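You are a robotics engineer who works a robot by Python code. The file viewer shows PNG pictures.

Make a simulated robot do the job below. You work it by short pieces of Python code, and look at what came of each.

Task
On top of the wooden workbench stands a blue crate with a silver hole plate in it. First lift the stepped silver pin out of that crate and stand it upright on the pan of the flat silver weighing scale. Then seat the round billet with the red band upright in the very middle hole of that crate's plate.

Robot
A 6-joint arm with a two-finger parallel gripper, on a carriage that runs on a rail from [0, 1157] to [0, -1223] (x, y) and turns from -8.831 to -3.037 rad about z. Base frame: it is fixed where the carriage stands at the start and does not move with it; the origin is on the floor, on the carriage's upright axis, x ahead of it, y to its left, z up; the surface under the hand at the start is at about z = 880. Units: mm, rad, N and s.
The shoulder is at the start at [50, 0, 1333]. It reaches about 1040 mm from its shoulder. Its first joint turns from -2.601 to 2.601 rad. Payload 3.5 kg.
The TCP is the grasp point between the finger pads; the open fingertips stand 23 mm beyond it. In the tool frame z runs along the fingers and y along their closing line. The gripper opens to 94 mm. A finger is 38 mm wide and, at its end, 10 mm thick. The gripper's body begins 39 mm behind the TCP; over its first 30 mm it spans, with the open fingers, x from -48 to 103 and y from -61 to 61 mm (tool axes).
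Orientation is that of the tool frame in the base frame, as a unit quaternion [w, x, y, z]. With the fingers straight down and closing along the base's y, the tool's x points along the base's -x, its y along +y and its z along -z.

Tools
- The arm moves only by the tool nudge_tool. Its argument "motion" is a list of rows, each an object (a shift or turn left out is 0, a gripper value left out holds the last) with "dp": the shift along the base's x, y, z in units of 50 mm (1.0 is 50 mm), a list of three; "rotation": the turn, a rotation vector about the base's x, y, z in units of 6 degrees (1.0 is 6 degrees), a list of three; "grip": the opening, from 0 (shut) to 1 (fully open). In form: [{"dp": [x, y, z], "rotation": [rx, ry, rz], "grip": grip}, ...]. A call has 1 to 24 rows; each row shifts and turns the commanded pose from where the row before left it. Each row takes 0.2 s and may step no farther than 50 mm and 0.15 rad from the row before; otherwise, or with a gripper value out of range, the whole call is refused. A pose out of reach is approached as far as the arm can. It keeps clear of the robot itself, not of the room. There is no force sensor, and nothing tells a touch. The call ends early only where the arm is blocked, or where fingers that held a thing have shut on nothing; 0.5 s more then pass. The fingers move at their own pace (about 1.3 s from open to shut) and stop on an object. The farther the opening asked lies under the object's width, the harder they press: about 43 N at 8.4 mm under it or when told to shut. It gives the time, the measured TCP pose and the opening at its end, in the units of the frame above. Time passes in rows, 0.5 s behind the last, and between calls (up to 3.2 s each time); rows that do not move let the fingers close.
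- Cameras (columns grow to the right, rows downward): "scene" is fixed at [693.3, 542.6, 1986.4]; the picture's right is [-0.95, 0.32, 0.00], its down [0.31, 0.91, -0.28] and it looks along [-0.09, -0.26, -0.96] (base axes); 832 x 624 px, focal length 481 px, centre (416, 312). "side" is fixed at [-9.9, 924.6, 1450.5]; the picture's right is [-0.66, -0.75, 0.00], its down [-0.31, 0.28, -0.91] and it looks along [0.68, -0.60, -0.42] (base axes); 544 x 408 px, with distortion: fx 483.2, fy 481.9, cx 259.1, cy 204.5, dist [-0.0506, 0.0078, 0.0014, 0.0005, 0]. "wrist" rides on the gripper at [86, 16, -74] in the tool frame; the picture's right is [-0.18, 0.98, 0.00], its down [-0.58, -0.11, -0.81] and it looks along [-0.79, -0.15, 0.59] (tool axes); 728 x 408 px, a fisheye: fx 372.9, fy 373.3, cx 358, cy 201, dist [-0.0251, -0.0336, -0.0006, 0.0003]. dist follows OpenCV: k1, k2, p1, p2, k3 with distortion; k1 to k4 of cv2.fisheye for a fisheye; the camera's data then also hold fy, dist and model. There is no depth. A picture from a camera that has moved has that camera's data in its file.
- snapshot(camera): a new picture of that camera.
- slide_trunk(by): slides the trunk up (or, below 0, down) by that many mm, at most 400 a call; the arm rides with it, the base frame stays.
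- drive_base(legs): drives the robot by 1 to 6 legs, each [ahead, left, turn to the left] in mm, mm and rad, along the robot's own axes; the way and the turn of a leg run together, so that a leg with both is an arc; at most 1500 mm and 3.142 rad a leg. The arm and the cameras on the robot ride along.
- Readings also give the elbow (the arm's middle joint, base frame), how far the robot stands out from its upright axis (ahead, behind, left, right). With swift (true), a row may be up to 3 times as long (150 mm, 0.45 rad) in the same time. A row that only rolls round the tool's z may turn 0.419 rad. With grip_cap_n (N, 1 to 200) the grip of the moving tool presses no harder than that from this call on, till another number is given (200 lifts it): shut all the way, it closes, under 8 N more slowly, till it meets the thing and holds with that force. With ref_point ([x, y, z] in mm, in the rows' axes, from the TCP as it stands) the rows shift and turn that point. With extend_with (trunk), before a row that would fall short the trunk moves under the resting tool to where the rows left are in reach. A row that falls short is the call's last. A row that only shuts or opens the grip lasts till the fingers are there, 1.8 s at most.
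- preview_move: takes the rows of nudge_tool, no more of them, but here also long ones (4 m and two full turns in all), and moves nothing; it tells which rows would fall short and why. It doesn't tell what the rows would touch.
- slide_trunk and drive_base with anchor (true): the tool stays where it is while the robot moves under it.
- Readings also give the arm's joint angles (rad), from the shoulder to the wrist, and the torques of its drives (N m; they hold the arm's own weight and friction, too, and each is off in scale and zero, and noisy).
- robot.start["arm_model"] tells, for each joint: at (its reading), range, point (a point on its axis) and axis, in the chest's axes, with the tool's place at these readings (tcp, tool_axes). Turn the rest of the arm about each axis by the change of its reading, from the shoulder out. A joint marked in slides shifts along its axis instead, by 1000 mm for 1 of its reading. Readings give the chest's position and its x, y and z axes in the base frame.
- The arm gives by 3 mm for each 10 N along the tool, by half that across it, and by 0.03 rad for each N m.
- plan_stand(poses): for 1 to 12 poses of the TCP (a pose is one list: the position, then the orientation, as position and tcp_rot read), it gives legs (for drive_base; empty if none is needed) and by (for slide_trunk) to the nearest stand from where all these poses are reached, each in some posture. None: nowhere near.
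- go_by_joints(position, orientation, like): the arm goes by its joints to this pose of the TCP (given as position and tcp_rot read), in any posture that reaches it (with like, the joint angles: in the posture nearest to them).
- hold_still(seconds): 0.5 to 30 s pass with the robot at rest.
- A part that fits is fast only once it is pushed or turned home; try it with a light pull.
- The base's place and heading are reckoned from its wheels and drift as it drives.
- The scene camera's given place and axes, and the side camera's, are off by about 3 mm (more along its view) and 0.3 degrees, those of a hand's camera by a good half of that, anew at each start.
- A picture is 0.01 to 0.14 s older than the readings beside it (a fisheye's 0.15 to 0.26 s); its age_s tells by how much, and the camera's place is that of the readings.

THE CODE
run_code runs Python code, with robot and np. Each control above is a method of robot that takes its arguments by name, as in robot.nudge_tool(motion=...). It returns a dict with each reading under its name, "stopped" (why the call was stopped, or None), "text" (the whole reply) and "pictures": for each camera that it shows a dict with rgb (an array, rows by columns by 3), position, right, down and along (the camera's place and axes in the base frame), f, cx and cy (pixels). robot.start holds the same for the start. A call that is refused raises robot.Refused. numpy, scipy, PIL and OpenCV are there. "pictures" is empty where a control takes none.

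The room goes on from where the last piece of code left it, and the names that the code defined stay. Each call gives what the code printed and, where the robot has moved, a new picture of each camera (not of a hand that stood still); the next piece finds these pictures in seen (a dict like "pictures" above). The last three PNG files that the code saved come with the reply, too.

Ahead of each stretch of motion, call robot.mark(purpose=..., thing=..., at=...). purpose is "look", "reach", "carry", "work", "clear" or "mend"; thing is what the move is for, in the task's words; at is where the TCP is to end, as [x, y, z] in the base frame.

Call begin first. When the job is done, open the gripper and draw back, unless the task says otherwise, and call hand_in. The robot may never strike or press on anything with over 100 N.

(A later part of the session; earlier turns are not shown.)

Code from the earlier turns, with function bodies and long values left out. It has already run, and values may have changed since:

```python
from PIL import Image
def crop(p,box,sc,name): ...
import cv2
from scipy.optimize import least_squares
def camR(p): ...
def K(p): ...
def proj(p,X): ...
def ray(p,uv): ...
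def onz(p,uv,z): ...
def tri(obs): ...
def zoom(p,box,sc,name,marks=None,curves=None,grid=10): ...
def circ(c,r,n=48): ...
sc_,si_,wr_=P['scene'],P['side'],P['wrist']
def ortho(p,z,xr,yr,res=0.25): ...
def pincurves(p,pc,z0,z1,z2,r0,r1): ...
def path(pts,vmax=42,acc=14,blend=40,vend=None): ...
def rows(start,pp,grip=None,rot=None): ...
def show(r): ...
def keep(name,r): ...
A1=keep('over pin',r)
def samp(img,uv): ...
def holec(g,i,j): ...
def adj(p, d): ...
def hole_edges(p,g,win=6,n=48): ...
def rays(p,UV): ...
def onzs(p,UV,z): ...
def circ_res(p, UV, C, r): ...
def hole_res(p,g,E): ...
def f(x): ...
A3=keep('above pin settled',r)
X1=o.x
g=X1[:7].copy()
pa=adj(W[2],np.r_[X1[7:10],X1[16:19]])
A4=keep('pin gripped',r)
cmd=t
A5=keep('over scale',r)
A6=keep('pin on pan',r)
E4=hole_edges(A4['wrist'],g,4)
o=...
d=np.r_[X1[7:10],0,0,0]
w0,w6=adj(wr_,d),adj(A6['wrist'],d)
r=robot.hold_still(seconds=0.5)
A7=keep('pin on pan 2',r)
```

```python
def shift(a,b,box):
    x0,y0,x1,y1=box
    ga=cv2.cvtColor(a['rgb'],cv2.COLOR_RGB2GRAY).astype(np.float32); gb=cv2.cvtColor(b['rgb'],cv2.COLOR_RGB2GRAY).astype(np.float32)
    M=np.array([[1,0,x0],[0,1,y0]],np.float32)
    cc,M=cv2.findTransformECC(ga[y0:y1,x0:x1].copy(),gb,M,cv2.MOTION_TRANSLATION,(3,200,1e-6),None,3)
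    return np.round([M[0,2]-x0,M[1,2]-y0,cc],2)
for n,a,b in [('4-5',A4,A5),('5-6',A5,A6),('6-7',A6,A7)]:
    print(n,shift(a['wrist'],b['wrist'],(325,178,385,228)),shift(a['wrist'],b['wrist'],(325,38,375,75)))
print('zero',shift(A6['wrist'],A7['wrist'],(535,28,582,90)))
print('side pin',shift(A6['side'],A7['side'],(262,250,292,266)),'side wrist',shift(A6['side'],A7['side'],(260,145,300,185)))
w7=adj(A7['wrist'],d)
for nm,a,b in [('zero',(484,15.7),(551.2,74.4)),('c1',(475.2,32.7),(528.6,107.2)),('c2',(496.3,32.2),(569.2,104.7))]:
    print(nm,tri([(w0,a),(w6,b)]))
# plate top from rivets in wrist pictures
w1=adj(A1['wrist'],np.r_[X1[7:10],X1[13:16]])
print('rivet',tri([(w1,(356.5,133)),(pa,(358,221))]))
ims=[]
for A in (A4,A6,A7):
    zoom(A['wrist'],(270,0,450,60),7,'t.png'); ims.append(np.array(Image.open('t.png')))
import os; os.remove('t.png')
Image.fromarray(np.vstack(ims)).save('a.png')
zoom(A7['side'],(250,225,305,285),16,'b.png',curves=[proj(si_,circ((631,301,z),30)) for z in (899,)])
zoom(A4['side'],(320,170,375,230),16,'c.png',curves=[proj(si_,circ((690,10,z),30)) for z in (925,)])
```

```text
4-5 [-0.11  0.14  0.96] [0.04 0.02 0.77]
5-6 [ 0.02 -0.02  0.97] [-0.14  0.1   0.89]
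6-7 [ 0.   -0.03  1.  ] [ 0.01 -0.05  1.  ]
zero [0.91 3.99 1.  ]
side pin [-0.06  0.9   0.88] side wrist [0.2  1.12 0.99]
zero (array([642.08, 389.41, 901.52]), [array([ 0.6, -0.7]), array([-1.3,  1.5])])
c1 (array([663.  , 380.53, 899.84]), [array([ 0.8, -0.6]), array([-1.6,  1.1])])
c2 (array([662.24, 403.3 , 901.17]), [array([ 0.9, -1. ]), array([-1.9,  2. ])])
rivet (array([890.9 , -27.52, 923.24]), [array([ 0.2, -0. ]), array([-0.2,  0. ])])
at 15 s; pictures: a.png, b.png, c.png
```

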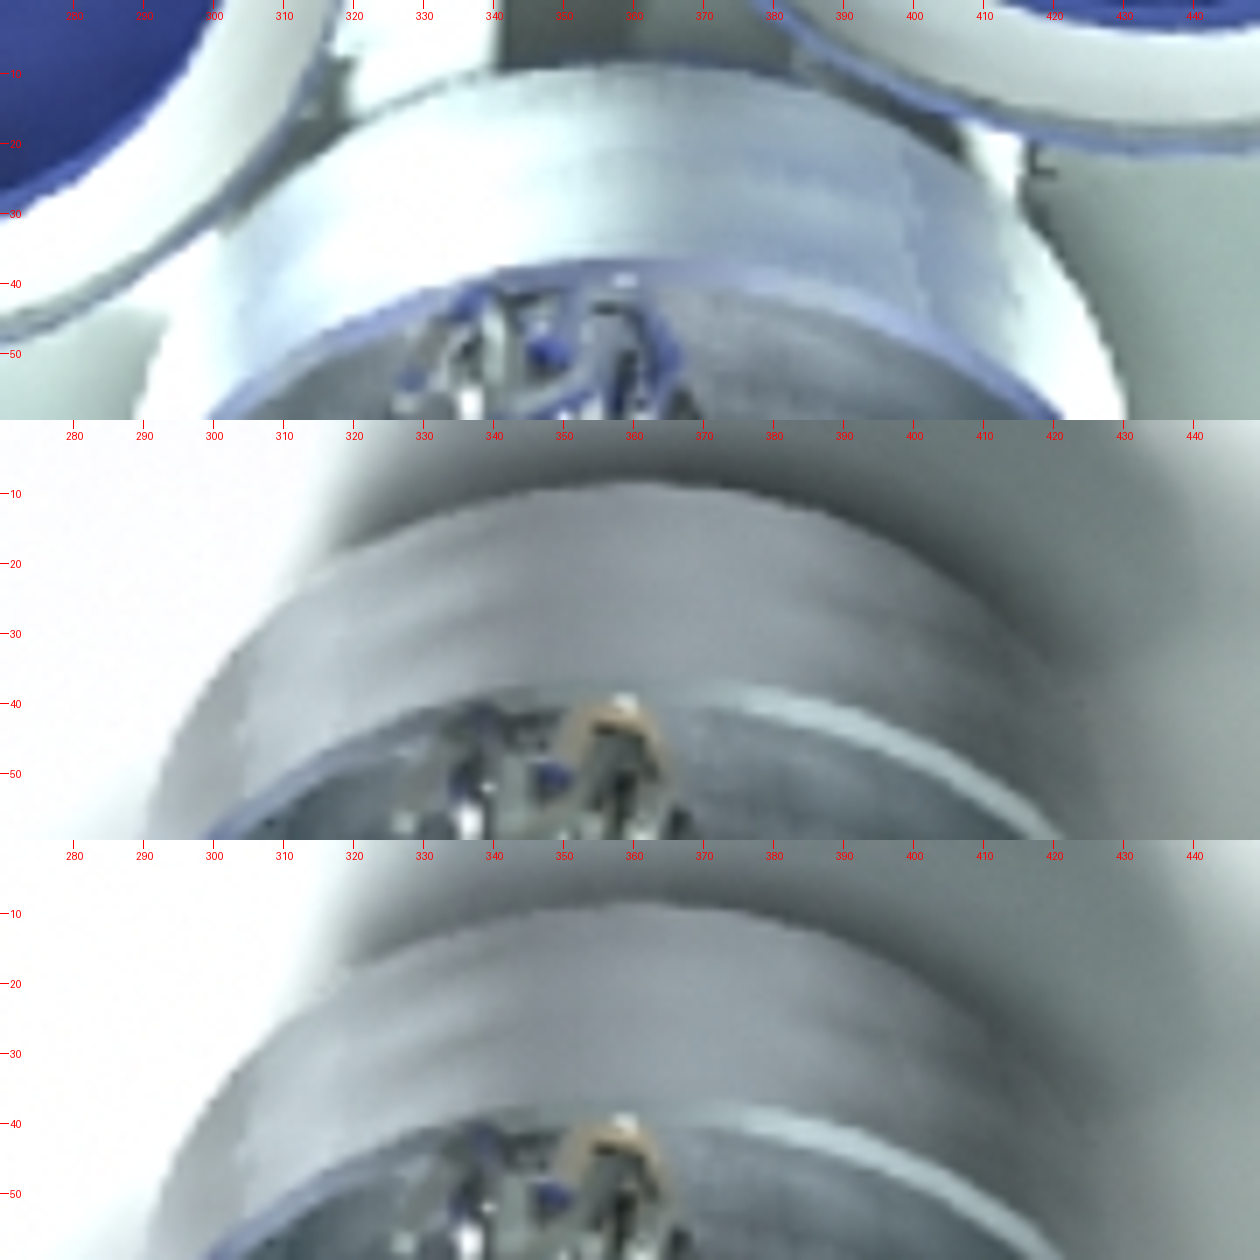

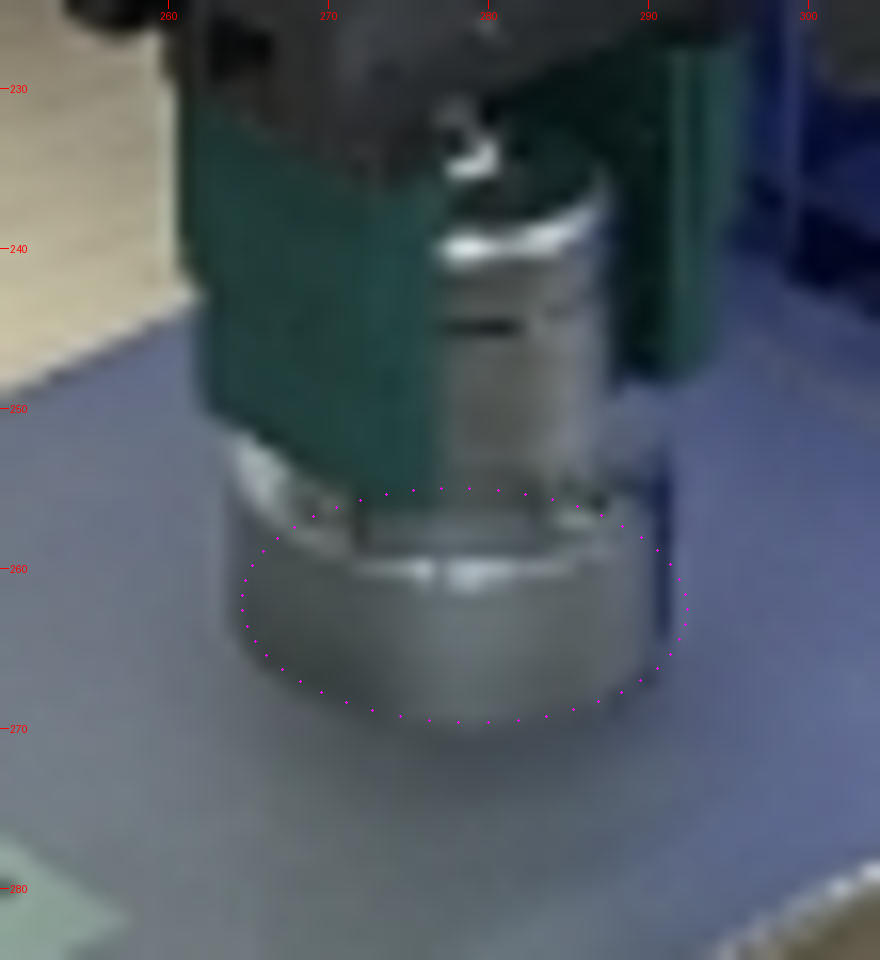

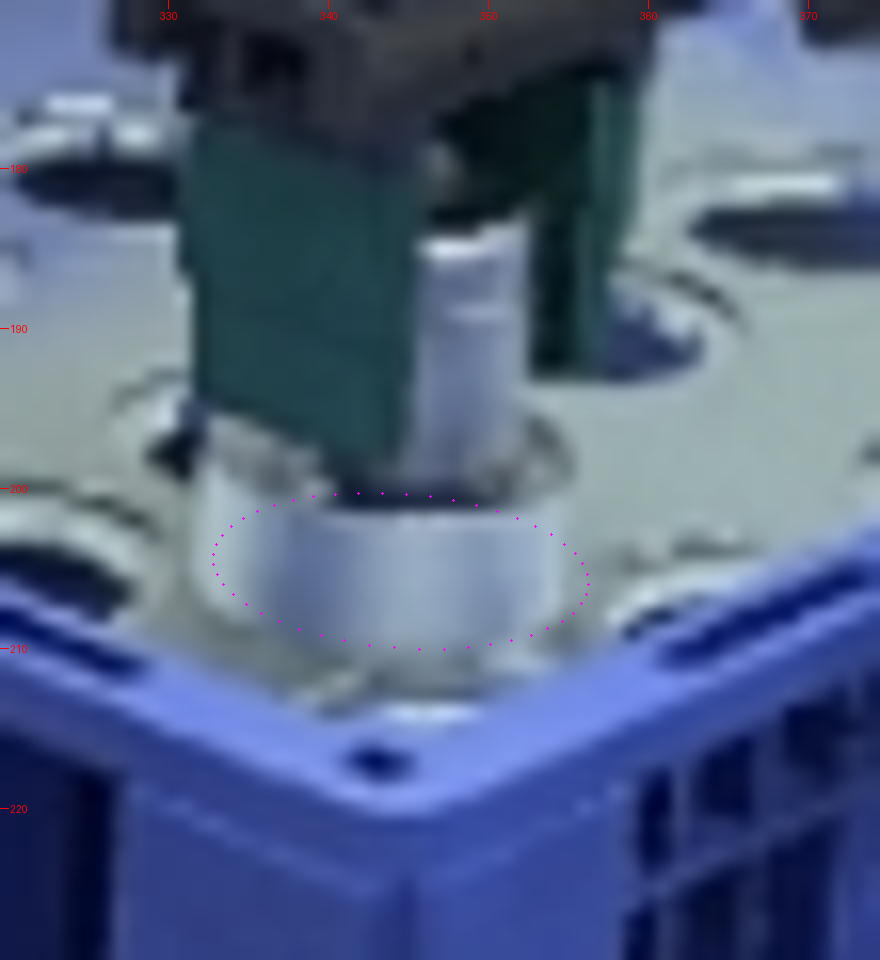

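```python
r=robot.slide_trunk(by=-1.5); cmd[2]-=1.5; show(r)
r=robot.hold_still(seconds=0.5)
A8=keep('pin on pan 3',r)
print(shift(A7['wrist'],A8['wrist'],(325,178,385,228)),shift(A7['wrist'],A8['wrist'],(165,70,225,145)),shift(A6['wrist'],A7['wrist'],(165,70,225,145)))
```

```text
{'time_s': 15.7, 'position': [629.8, 302.4, 955.6], 'tcp_rot': [-0.001, 0.0, 1.0, 0.0], 'width': 39.4, 'joint angles': [-0.48, 0.0, 0.129, 0.124, 0.0, -1.571, 0.48], 'joint torques': [0.02, 0.01, 0.02, 0.17, 0.0, -0.02, 0.0], 'chest position': [-0.0, 0.5, 1128.4], 'robot x, y, heading': [-3.1, 1.8, 0.002], 'stopped': None}
{'time_s': 16.2, 'position': [629.8, 302.4, 955.7], 'tcp_rot': [-0.001, 0.0, 1.0, 0.0], 'width': 39.4, 'joint angles': [-0.48, 0.0, 0.129, 0.124, 0.0, -1.571, 0.48], 'joint torques': [0.02, 0.02, 0.16, 0.07, 0.0, -0.03, 0.0], 'chest position': [-0.0, 0.5, 1128.5], 'robot x, y, heading': [-3.1, 1.8, 0.002], 'stopped': None}
  cam [ 543.4  318.7 1031.1]
[ 0.   -0.01  1.  ] [-0.87  1.38  1.  ] [-1.26  4.02  1.  ]
at 16 s; pictures: scene, wrist, side
```

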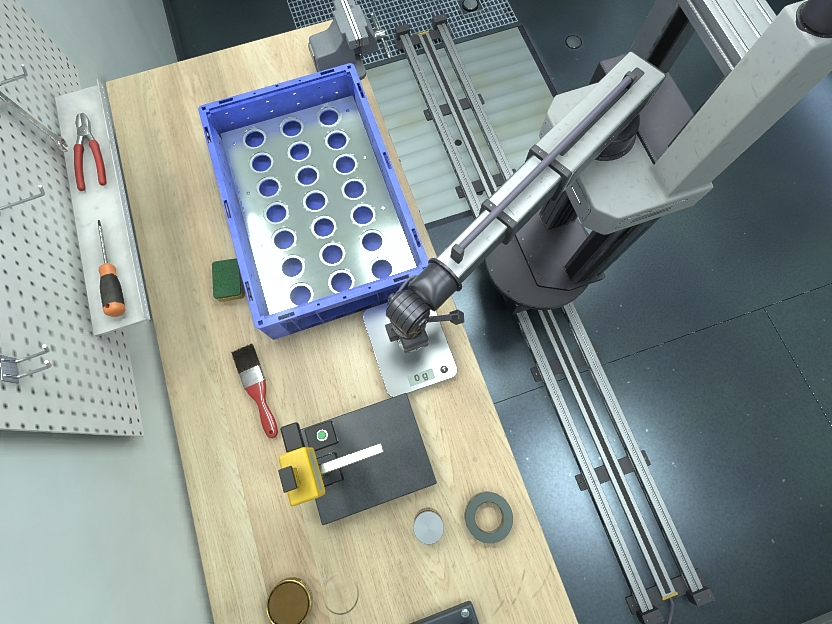

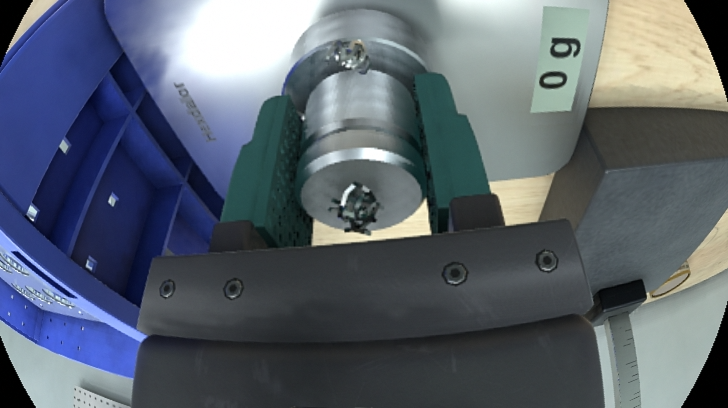

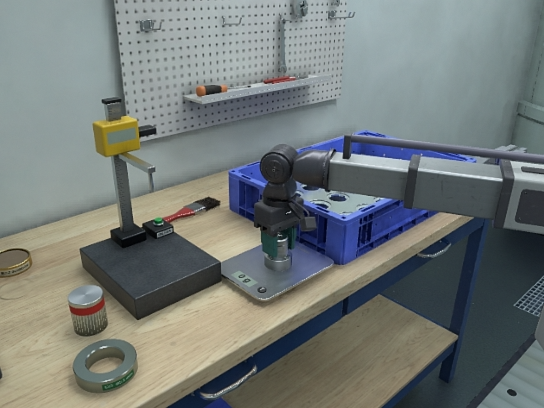

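```python
ims=[]
def tile(p,c,h=12,sc=12):
    box=(int(c[0])-h,int(c[1])-h,int(c[0])+h,int(c[1])+h)
    zoom(p,box,sc,'t.png',grid=5,marks=[c]); a=np.array(Image.open('t.png')); os.remove('t.png'); return a
CAM={'sc':sc_,'si':si_,'w0':wr_,'w1':A1['wrist'],'w3':A3['wrist'],'w4':A4['wrist'],'w5':A5['wrist'],'w6':A6['wrist']}
OBS={
 'd1':{'sc':(406.7,376),'si':(238.8,270.2),'w0':(475.2,32.7),'w6':(528.6,107.2)},
 'd2':{'sc':(431.3,368),'si':(257.8,281.9),'w6':(541,1.3)},
 'd3':{'sc':(434.6,377.5),'si':(249,287),'w6':(586.6,4.6)},
 'd4':{'sc':(409.6,386.1),'si':(230.2,274.3),'w0':(496.3,32.2),'w6':(569.2,104.7)},
 'zero':{'sc':(416.2,377.4),'si':(240.7,275.6),'w0':(484,15.7),'w6':(551.2,74.4)},
 'gr1':{'sc':(406,392.7),'si':(220,261.7),'w0':(520,57),'w5':(532,33),'w6':(605,164)},
 'gr2':{'sc':(436,483),'si':(134.3,298.5),'w0':(655,62),'w5':(690,48)},
 'green':{'sc':(322,435),'si':(159,220),'w5':(540,209),'w1':(694.5,120)},
}
rowsim=[]
for k in ('gr1','gr2','green'):
    t=[tile(CAM[c],uv) for c,uv in OBS[k].items()]
    while len(t)<5: t.append(0*t[0])
    rowsim.append(np.hstack(t))
Image.fromarray(np.vstack(rowsim)).save('a.png')
```

```text
at 16 s; pictures: a.png
```

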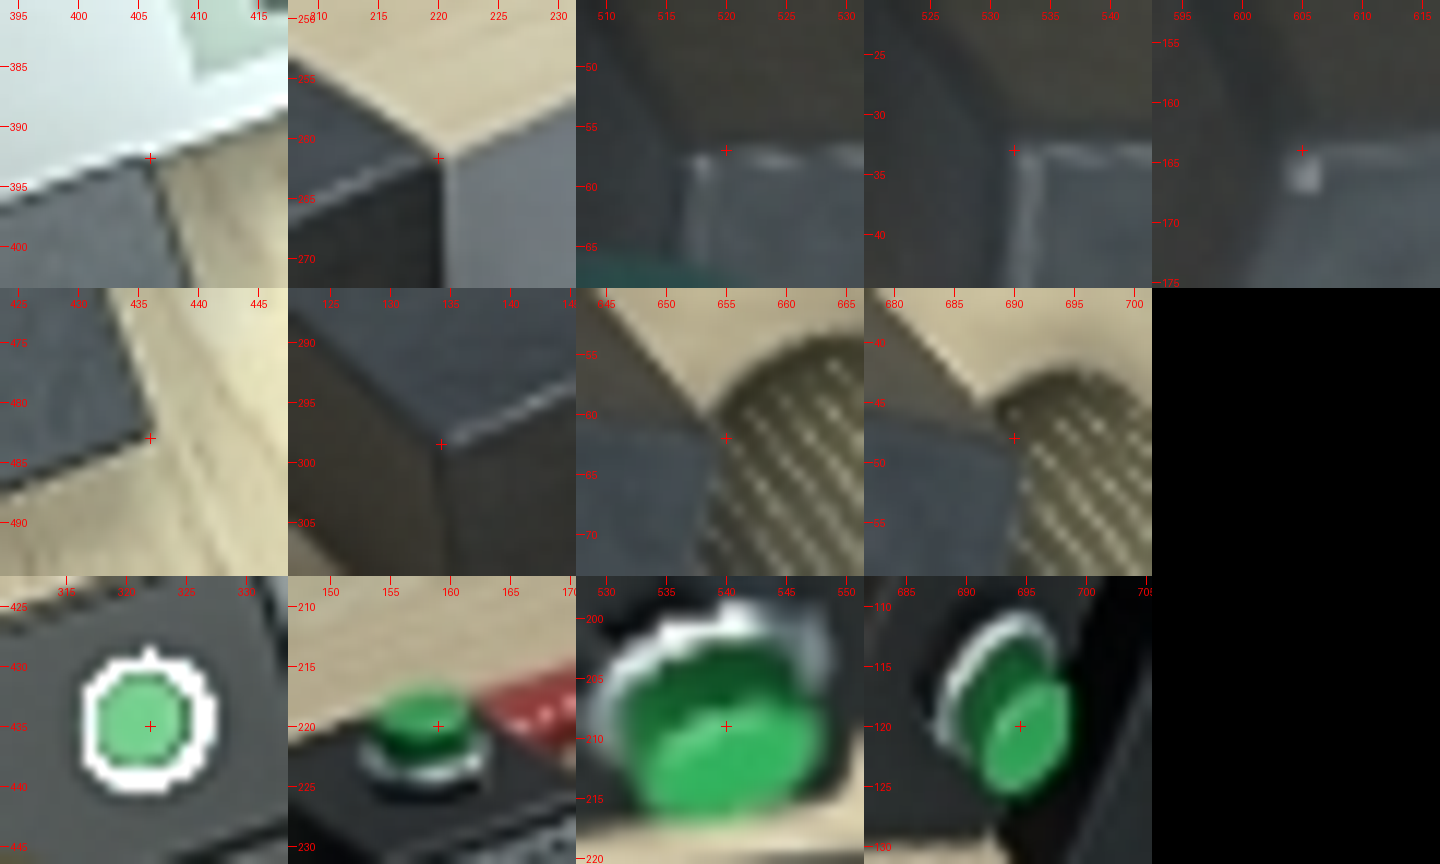

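```python
OBS['gr1']={'sc':(405.5,393.0),'si':(219.7,261.7),'w0':(517.8,58.1),'w5':(533,33.8),'w6':(605.3,166.1)}
OBS['gr2']={'sc':(436,482.7),'si':(134.5,298.6),'w0':(654.8,61.7),'w5':(690.7,48.7)}
OBS['green']={'sc':(321.1,434.5),'si':(157.7,218.5),'w5':(540.3,212),'w1':(694.9,121)}
OBS['billet']={'sc':(428.1,527.3),'si':(85.0,294.3),'w0':(686,101.3)}
OBS['cr2']={'si':(232.5,170.5),'sc':(259.75,321.75)}
OBS['cr3']={'si':(471.1,158.1),'sc':(348.75,66.25)}
OBS['cr4']={'si':(365.1,130.7),'sc':(203.25,107.75)}
OBS['cr1']={'si':(342.9,217.1),'w0':(223.75,9.5)}
OBS['rv1']={'sc':(382.4,207.4),'w0':(100.25,69.25),'w5':(35,69)}
HE={k:hole_edges(CAM[k],g,5) for k in ('sc','w0','w1','w3','w4','w5')}
names=list(CAM); pn=list(OBS)
X0=np.array([tri([(CAM[c],np.array(uv)) for c,uv in OBS[k].items()])[0] for k in pn])
def unpack(x):
    G=x[:7]; mount=x[7:10]; D=x[10:10+6*len(names)].reshape(-1,6); Q=x[10+6*len(names):-3].reshape(-1,3); I=x[-3:]
    cams={}
    for n,dd in zip(names,D):
        c=adj(CAM[n],dd+(np.r_[mount,0,0,0] if n[0]=='w' else 0))
        if n[0]=='w': c['f']*=1+I[0]; c['fy']*=1+I[0]; c['cx']+=I[1]; c['cy']+=I[2]
        cams[n]=c
    return G,mount,D,Q,I,cams
def F(x):
    G,mount,D,Q,I,cams=unpack(x); res=[]
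    for k,E in HE.items(): res.append(hole_res(cams[k],G,E)/0.6)
    for k,X in zip(pn,Q):
        for c,uv in OBS[k].items(): res.append((proj(cams[c],X)[0]-uv)/0.4)
    for n,dd in zip(names,D): res.append(dd/(np.r_[[.0015]*3,[.7]*3] if n[0]=='w' else np.r_[[.005]*3,[3.5]*3]))
    res.append(mount/.004); res.append(I/[.005,1,1]); res.append((Q[:5,2]-Q[:5,2].mean())/.1)
    return np.concatenate(res)
x0=np.r_[g,np.zeros(3+6*len(names)),X0.ravel(),0,0,0]
xs=np.r_[[1,1,.01,1,1,1,1],[.003]*3,([.003]*3+[1]*3)*len(names),np.ones(X0.size),.003,1,1]
o=least_squares(F,x0,x_scale=xs,loss='soft_l1',f_scale=1.5,max_nfev=30)
G,mount,D,Q,I,cams=unpack(o.x)
print(np.round(G,4).tolist(),mount*1000,I*[1000,1,1])
for n,dd in zip(names,D): print(n,dd[:3]*1000,dd[3:],cams[n]['position'],np.median(np.abs(hole_res(cams[n],G,HE[n]))) if n in HE else '')
for k,X in zip(pn,Q): print(k,X,{c:np.round(proj(cams[c],X)[0]-uv,1).tolist() for c,uv in OBS[k].items()})
c=holec(G,-1,0)
zoom(cams['w4'],(55,0,170,105),10,'a.png',curves=[proj(cams['w4'],circ(c,G[6])),proj(cams['w4'],circ(c,31)),proj(cams['w4'],circ(c+[0,0,2],31))])
c=holec(G,0,3)
zoom(cams['w4'],(520,75,635,175),10,'b.png',curves=[proj(cams['w4'],circ(c,G[6])),proj(cams['w4'],circ(c,31)),proj(cams['w4'],circ(c+[0,0,2],31))])
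c=holec(G,0,0)
zoom(cams['w4'],(135,125,250,215),10,'c.png',curves=[proj(cams['w4'],circ(c,G[6])),proj(cams['w4'],circ(c,31)),proj(cams['w4'],circ(c+[0,0,2],31))])
```

```text
[741.2988, -100.8912, 0.0028, 99.69, 74.9937, 919.5606, 24.5602] [ 0.31 -3.06  0.48] [-0.89  0.18 -0.96]
sc [-1.17  6.07 -2.83] [-2.09  3.7   0.1 ] [ 691.21  546.3  1986.5 ] 0.15836657677988264
si [-1.03 -3.14  0.45] [-0.85  3.41  0.41] [ -10.75  928.01 1450.91] 
w0 [ 0.21  0.67 -1.24] [-0.6   1.01 -0.26] [ 473.9   295.31 1234.64] 0.15347942696299938
w1 [-0.56 -0.63 -1.89] [ 0.35 -1.15  0.02] [ 601.85   28.45 1235.32] 0.12279762870536651
w3 [ 0.36 -1.08  0.52] [0.53 1.21 0.42] [ 601.63   28.21 1115.12] 0.16630234195240737
w4 [1.16 0.21 0.37] [-1.    0.95 -0.5 ] [ 603.2    26.35 1056.4 ] 0.2324305001809885
w5 [-1.51 -0.31  1.6 ] [ 0.22 -3.89  0.93] [ 544.12  312.51 1165.23] 0.13613250807853472
w6 [0.25 0.68 0.43] [ 0.36 -0.87 -0.46] [ 543.46  317.33 1033.54] 
d1 [665.12 382.25 896.65] {'sc': [-0.1, 0.3], 'si': [0.0, -0.1], 'w0': [-0.2, 0.1], 'w6': [0.0, -0.1]}
d2 [605.39 382.31 896.65] {'sc': [0.1, -0.2], 'si': [-0.2, 0.2], 'w6': [-0.0, 0.0]}
d3 [605.27 406.04 896.64] {'sc': [0.4, 0.1], 'si': [-0.3, -0.5], 'w6': [-0.1, -0.0]}
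d4 [665.   406.25 896.65] {'sc': [0.4, 0.2], 'si': [-0.2, -0.0], 'w0': [0.5, -0.5], 'w6': [-0.4, 0.2]}
zero [644.93 391.99 896.63] {'sc': [0.2, 0.0], 'si': [0.7, 0.2], 'w0': [-0.0, 0.0], 'w6': [0.1, 0.2]}
gr1 [680.23 420.54 927.17] {'sc': [-0.2, -0.0], 'si': [-0.1, -0.4], 'w0': [0.1, 0.2], 'w5': [-0.3, -0.0], 'w6': [0.2, -0.2]}
gr2 [677.74 616.82 927.63] {'sc': [0.5, -0.1], 'si': [0.1, 0.4], 'w0': [0.1, 0.0], 'w5': [-0.2, 0.4]}
green [872.12 448.94 962.73] {'sc': [0.0, -0.0], 'si': [-0.1, 0.3], 'w5': [-0.1, 0.3], 'w1': [0.1, -0.3]}
billet [721.84 689.1  948.09] {'sc': [0.1, -0.1], 'si': [-0.1, -0.0], 'w0': [-0.1, -0.0]}
cr2 [926.44 185.73 998.26] {'si': [0.2, -0.0], 'sc': [-0.0, 0.2]}
cr3 [ 555.72 -389.48  998.47] {'si': [-0.1, 0.0], 'sc': [0.0, -0.1]}
cr4 [ 928.23 -388.12  997.94] {'si': [0.2, -0.1], 'sc': [-0.1, 0.2]}
cr1 [554.51 185.85 998.54] {'si': [0.1, 0.0], 'w0': [0.0, 0.0]}
rv1 [589.58 -27.5  922.36] {'sc': [-0.1, 0.1], 'w0': [0.0, 0.1], 'w5': [-0.1, -0.2]}
at 16 s; pictures: a.png, b.png, c.png
```

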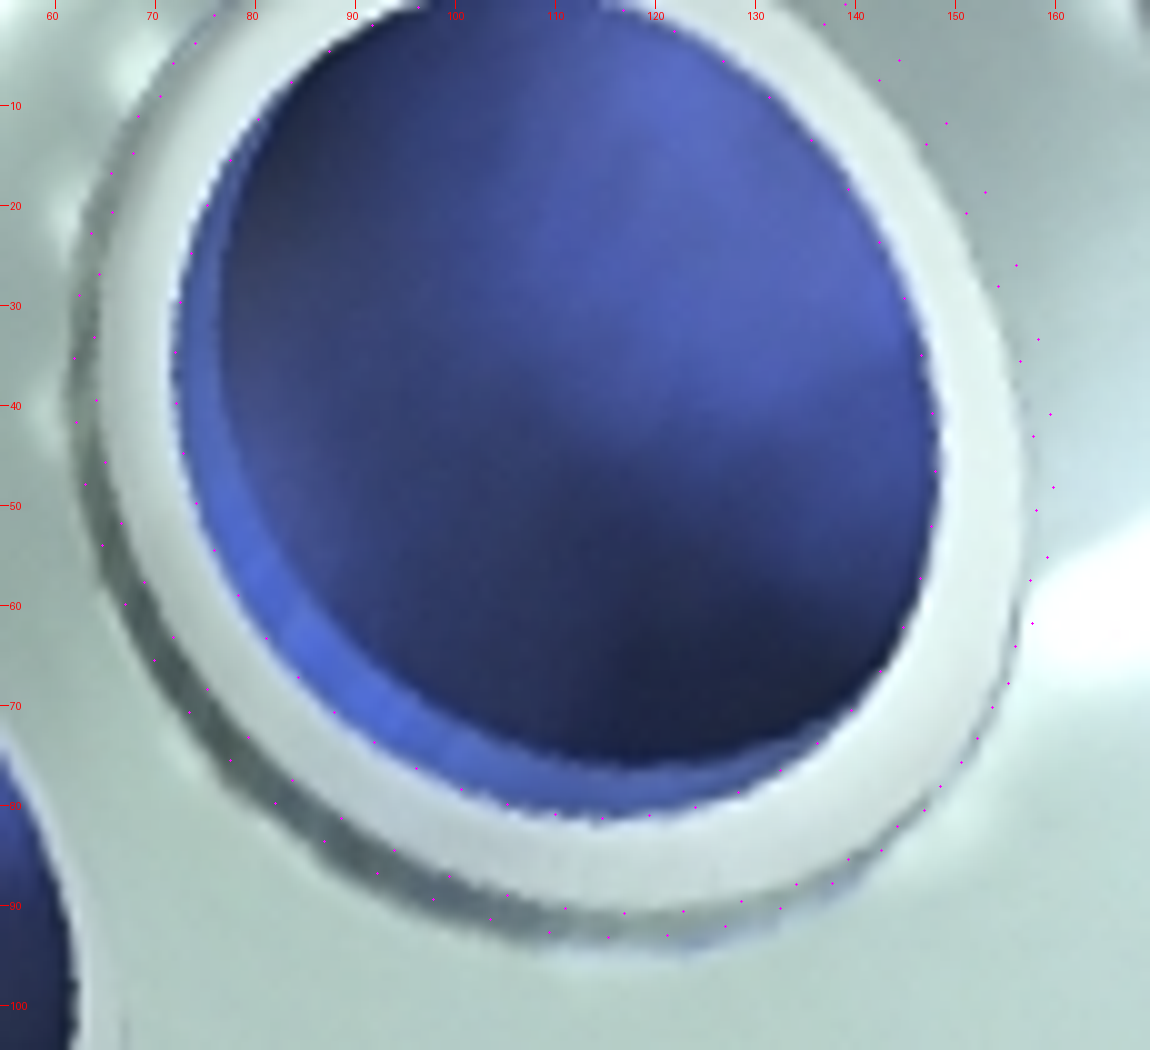

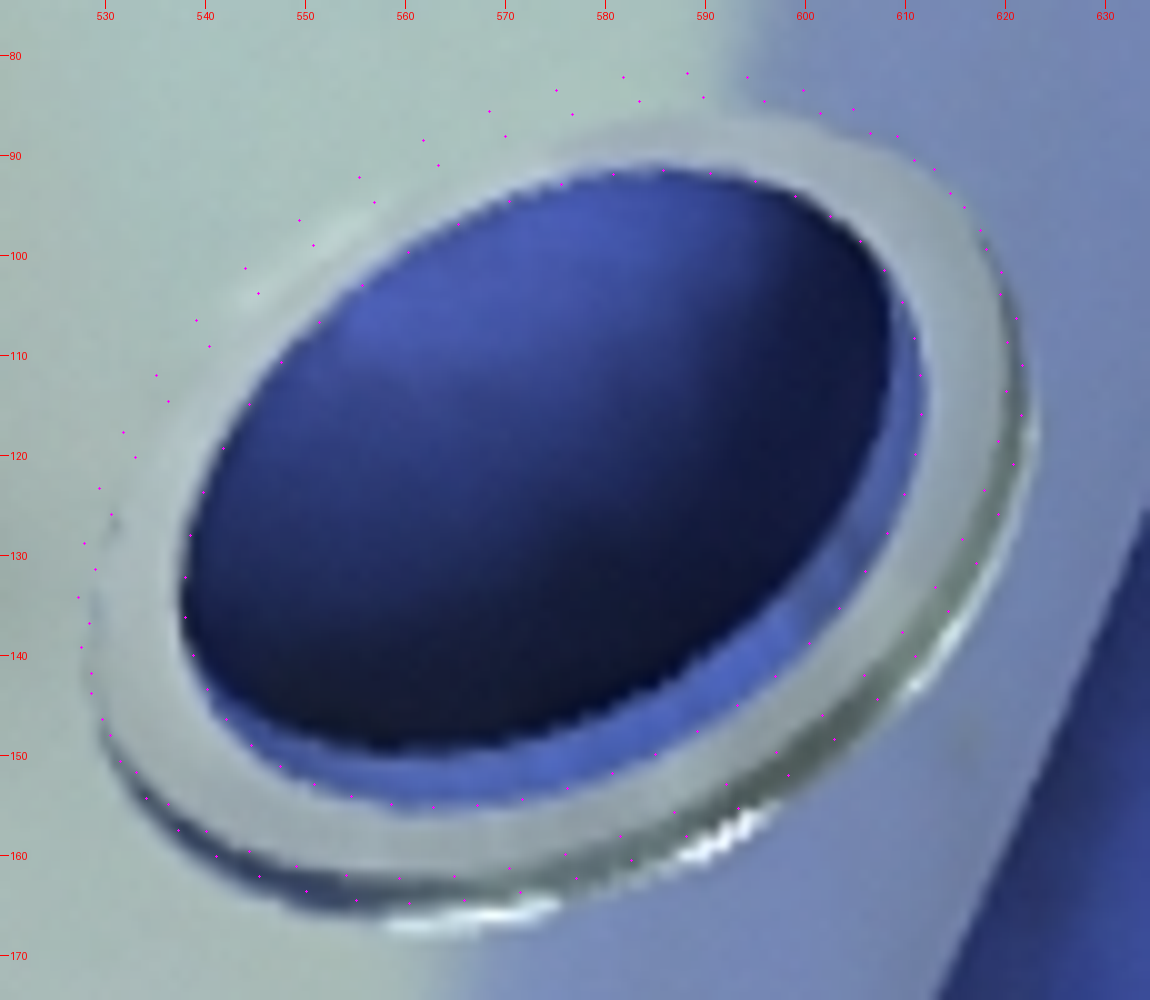

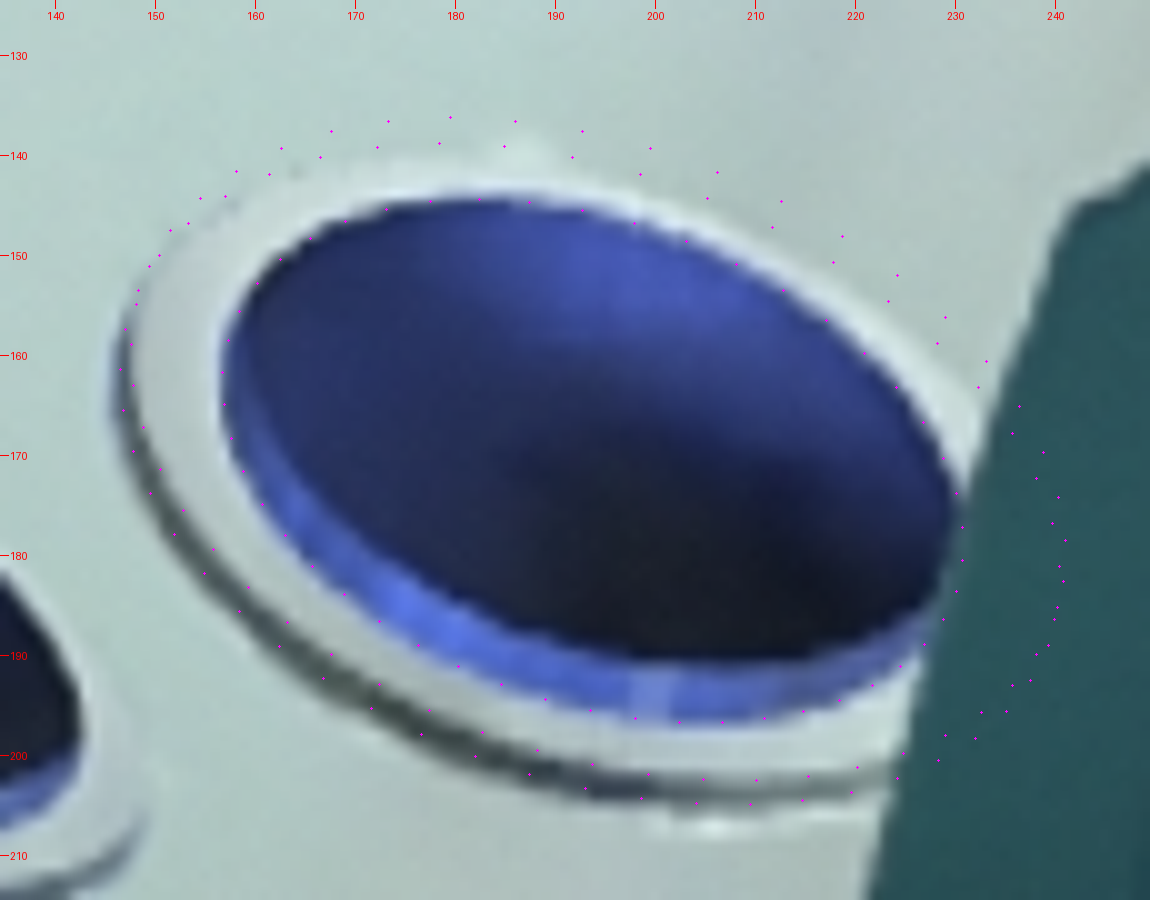

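```python
BA=dict(G=G.copy(),mount=mount.copy(),I=I.copy(),cams=cams)
robot.mark(purpose='clear',thing='stepped silver pin',at=[631,300,1016])
r=robot.nudge_tool(motion=[{'grip':0.86}])
A9=keep('pin released',r)
print(shift(A8['wrist'],A9['wrist'],(325,178,385,228)),shift(A8['wrist'],A9['wrist'],(165,70,200,105)))
r=robot.slide_trunk(by=60); cmd[2]+=60; show(r)
Image.fromarray(A9['wrist']['rgb']).save('a.png')
```

```text
{'time_s': 17.4, 'position': [628.9, 301.6, 955.4], 'tcp_rot': [-0.001, 0.0, 1.0, 0.0], 'width': 81.3, 'joint angles': [-0.478, 0.0, 0.129, 0.124, 0.0, -1.571, 0.48], 'joint torques': [-0.03, 0.02, 0.01, 0.0, 0.0, -0.02, 0.0], 'chest position': [-0.3, -0.1, 1126.2], 'robot x, y, heading': [-3.1, 1.8, 0.002], 'stopped': None}
  cam [ 543.   317.7 1029.1]
[-0.84  0.95  0.89] [-0.19  1.08  1.  ]
{'time_s': 18.8, 'position': [629.6, 301.4, 1015.1], 'tcp_rot': [-0.001, 0.0, 1.0, 0.0], 'width': 81.3, 'joint angles': [-0.48, 0.0, 0.129, 0.124, 0.0, -1.571, 0.48], 'joint torques': [0.03, 0.04, -0.07, 0.2, 0.02, -0.04, 0.01], 'chest position': [0.8, -0.7, 1187.2], 'robot x, y, heading': [-3.1, 1.8, 0.002], 'stopped': None}
at 19 s; pictures: scene, wrist, side, a.png
```

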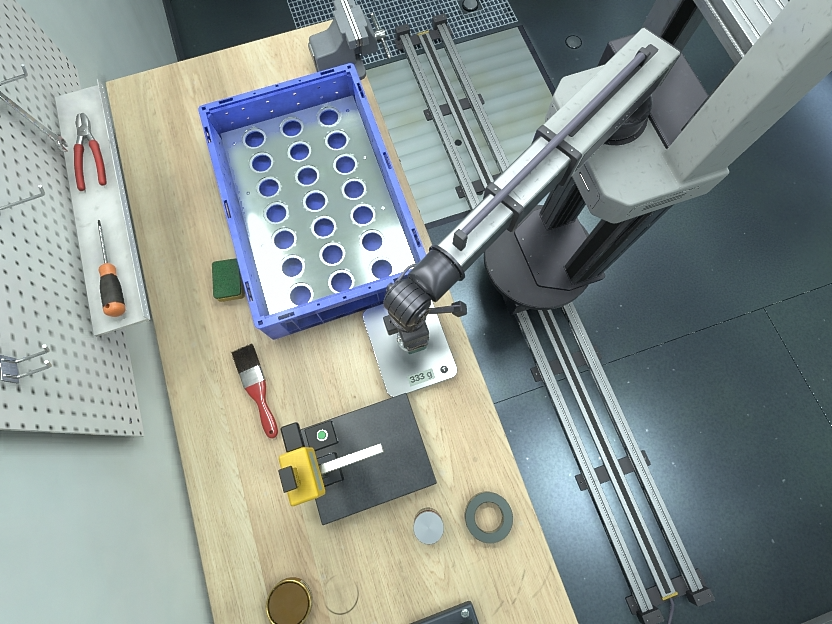

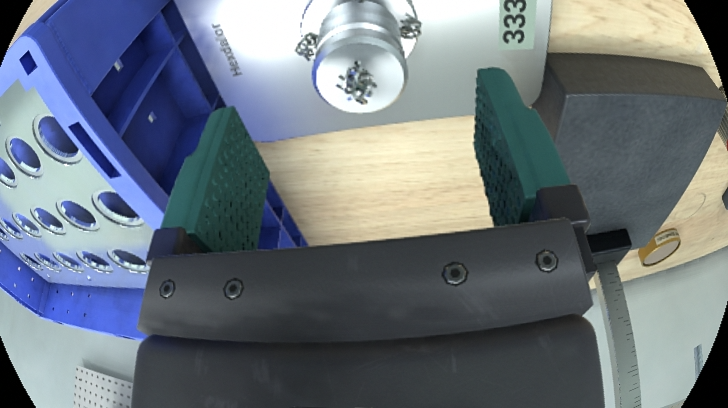

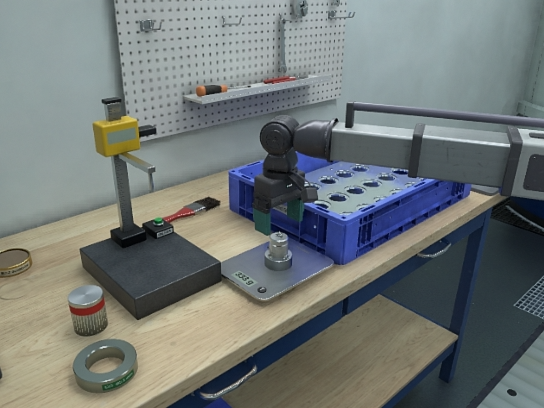

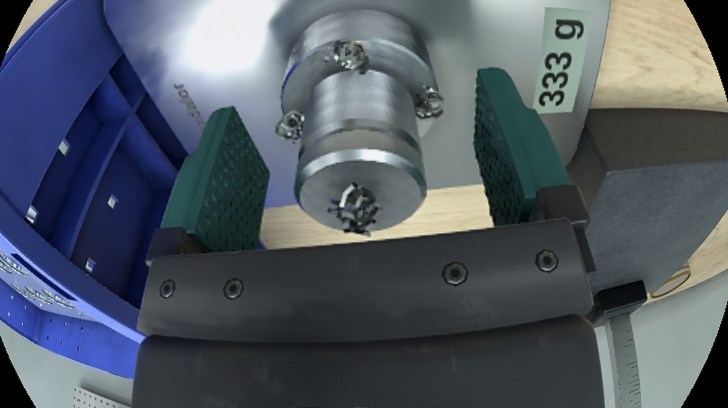

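```python
robot.mark(purpose='reach',thing='round billet with the red band',at=[722,689,919])
r=robot.drive_base(legs=[[0,290,0]]); show(r)
assert not r['stopped']
cur=np.array(r['position'],float)
t=np.array([721,689.5,cur[2]])
r=robot.nudge_tool(motion=rows(cur,path([cur,t],vmax=40,acc=12))); cmd=t
B1=keep('above billet',r)
def wcam(p,dd=np.zeros(6)):
    c=adj(p,np.r_[BA['mount'],0,0,0]+dd); I=BA['I']; c['f']*=1+I[0]; c['fy']*=1+I[0]; c['cx']+=I[1]; c['cy']+=I[2]; return c
w=wcam(B1['wrist'])
zoom(w,(240,0,480,160),6,'a.png',curves=[proj(w,circ((721.8,689.1,948),30))])
```

```text
{'time_s': 20.9, 'position': [627.8, 592.4, 1015.8], 'tcp_rot': [-0.001, -0.001, 1.0, 0.0], 'width': 81.3, 'joint angles': [-0.478, 0.0, 0.129, 0.124, 0.0, -1.571, 0.478], 'joint torques': [0.31, 0.03, -0.02, -0.07, 0.07, 0.04, -0.01], 'chest position': [-0.7, 289.9, 1186.9], 'robot x, y, heading': [-0.6, 288.9, 0.001], 'stopped': None}
{'time_s': 22.6, 'position': [720.7, 690.4, 1015.6], 'tcp_rot': [-0.001, -0.001, 1.0, 0.0], 'width': 81.3, 'joint angles': [-0.534, 0.0, 0.194, 0.188, 0.0, -1.571, 0.534], 'joint torques': [-0.58, 0.04, -0.14, -0.07, 0.08, 0.06, 0.04], 'chest position': [-0.7, 289.9, 1188.0], 'robot x, y, heading': [-1.7, 291.0, 0.001], 'stopped': None}
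  cam [ 633.8  706.2 1090.6]
at 23 s; pictures: scene, wrist, side, a.png
```

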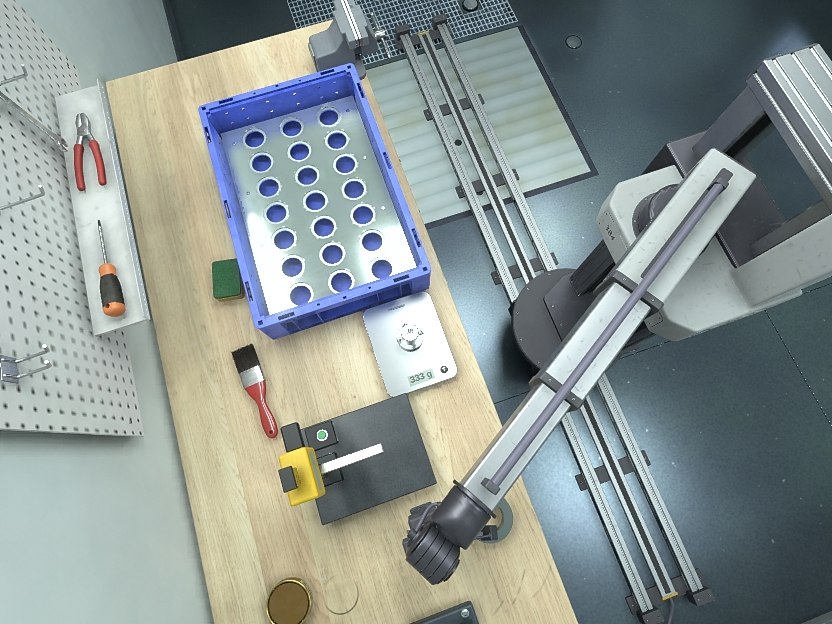

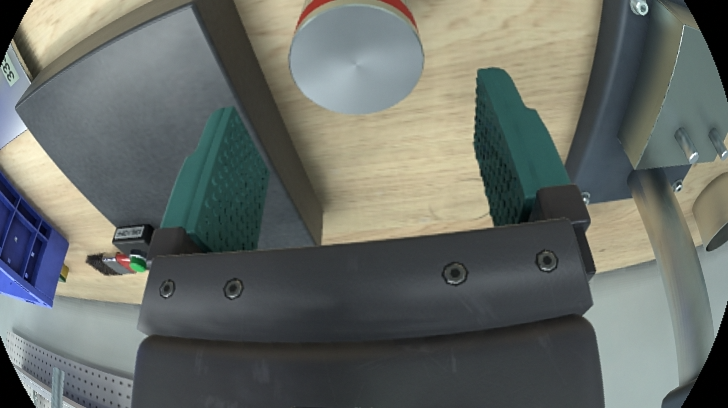

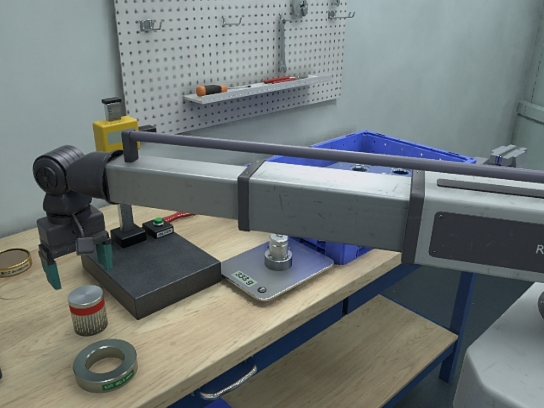

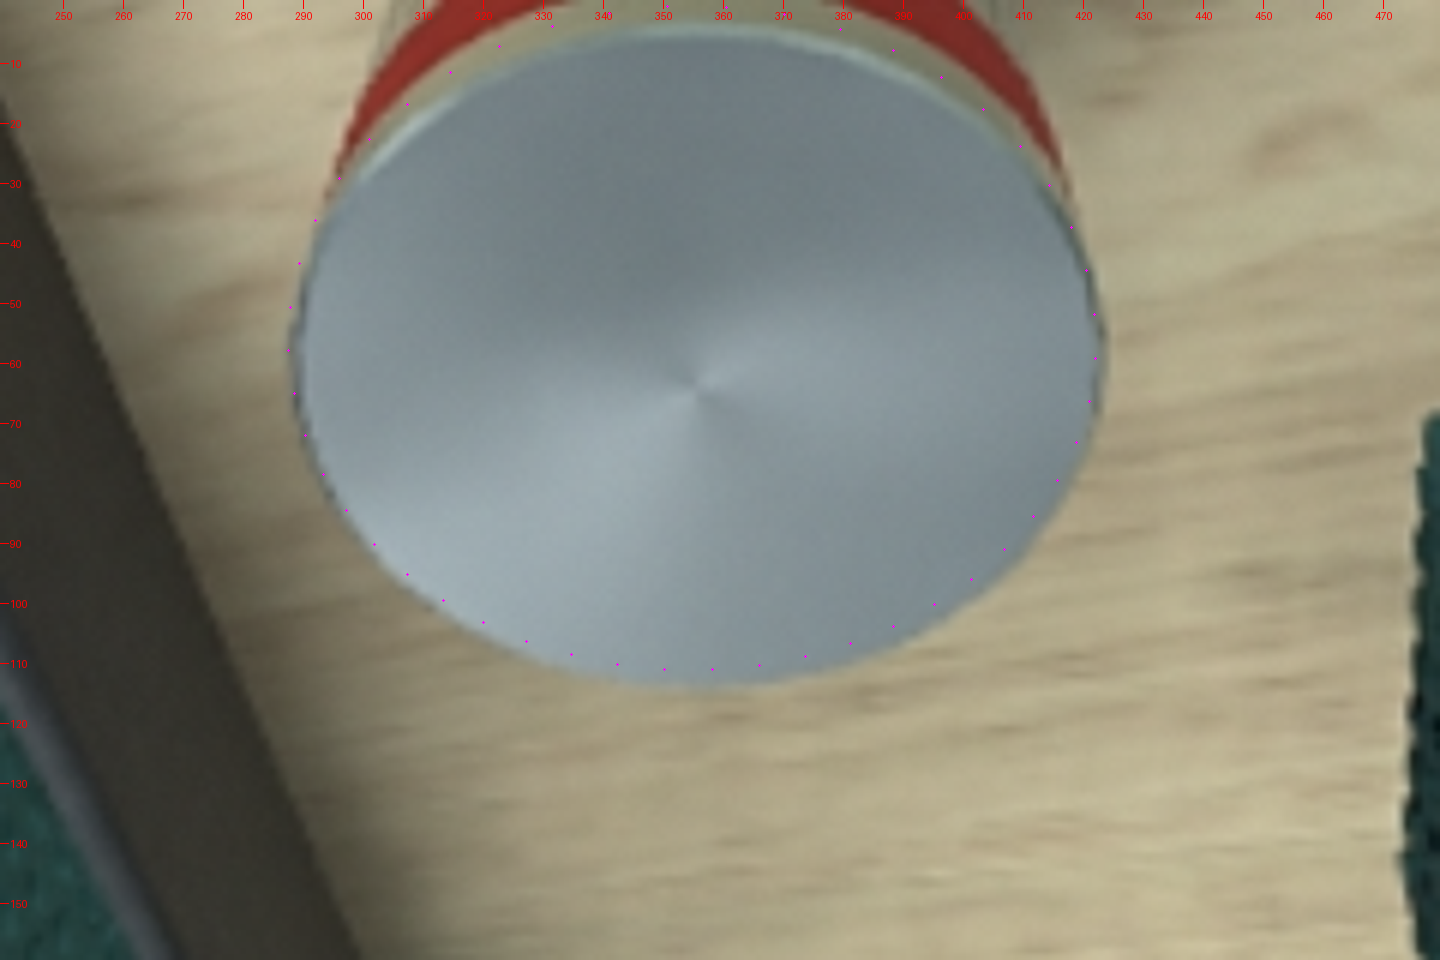

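```python
Xb=onz(w,(355.5,64.5),948); print(Xb, Xb-w['position'])
w4=BA['cams']['w4']
# finger tip corners (inner, near camera) at full opening in the start picture
w0b=BA['cams']['w0']
for dz in (96,97,98):
    a=onz(w0b,(218.5,109),w0b['position'][2]-dz)-w0b['position']; b=onz(w0b,(497,67.5),w0b['position'][2]-dz)-w0b['position']; c=onz(w0b,(255.5,173),w0b['position'][2]-dz)-w0b['position']
    print(dz,a,b,c,'mid y',(a[1]+b[1])/2,'w',b[1]-a[1],'mid x',(a[0]+c[0])/2)
```

```text
[723.95 689.   948.  ] [  90.15  -17.2  -142.6 ]
96 [ 67.82 -61.64 -96.  ] [ 67.65  32.11 -96.  ] [103.17 -61.55 -96.  ] mid y -14.765470277570898 w 93.75095571884742 mid x 85.49695590484646
97 [ 68.53 -62.28 -97.  ] [ 68.35  32.44 -97.  ] [104.25 -62.19 -97.  ] mid y -14.919277259628956 w 94.72752817425209 mid x 86.38754919552196
98 [ 69.24 -62.93 -98.  ] [ 69.06  32.78 -98.  ] [105.32 -62.83 -98.  ] mid y -15.073084241686985 w 95.7041006296567 mid x 87.2781424861974
at 23 s; pictures: none, as the robot has not moved
```

```python
robot.mark(purpose='reach',thing='round billet with the red band',at=[724,688,919])
r=robot.slide_trunk(by=-96.5); show(r)
assert not r['stopped']
r=robot.nudge_tool(motion=[{'dp':[3.8/50,-2.2/50,0],'grip':0.76},{'grip':0.0}])
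B2=keep('billet gripped',r)
zoom(B2['wrist'],(200,0,540,260),4,'a.png',grid=20)
zoom(B2['side'],(30,230,150,350),8,'b.png')
```

```text
{'time_s': 24.3, 'position': [721.3, 690.3, 920.6], 'tcp_rot': [-0.001, -0.001, 1.0, 0.0], 'width': 81.3, 'joint angles': [-0.534, 0.0, 0.194, 0.188, 0.0, -1.571, 0.534], 'joint torques': [-0.02, 0.04, -0.02, 0.05, 0.04, 0.0, 0.0], 'chest position': [-0.5, 290.6, 1091.0], 'robot x, y, heading': [-1.7, 291.0, 0.001], 'stopped': None}
{'time_s': 25.6, 'position': [725.5, 689.0, 919.4], 'tcp_rot': [-0.001, -0.001, 1.0, 0.0], 'width': 60.5, 'joint angles': [-0.529, 0.0, 0.195, 0.188, 0.0, -1.571, 0.529], 'joint torques': [0.1, 0.06, 0.02, 0.06, 0.02, -0.17, 0.01], 'chest position': [-0.5, 290.6, 1090.9], 'robot x, y, heading': [-1.7, 291.0, 0.001], 'stopped': None}
  cam [637.9 705.  993. ]
at 26 s; pictures: scene, wrist, side, a.png, b.png
```

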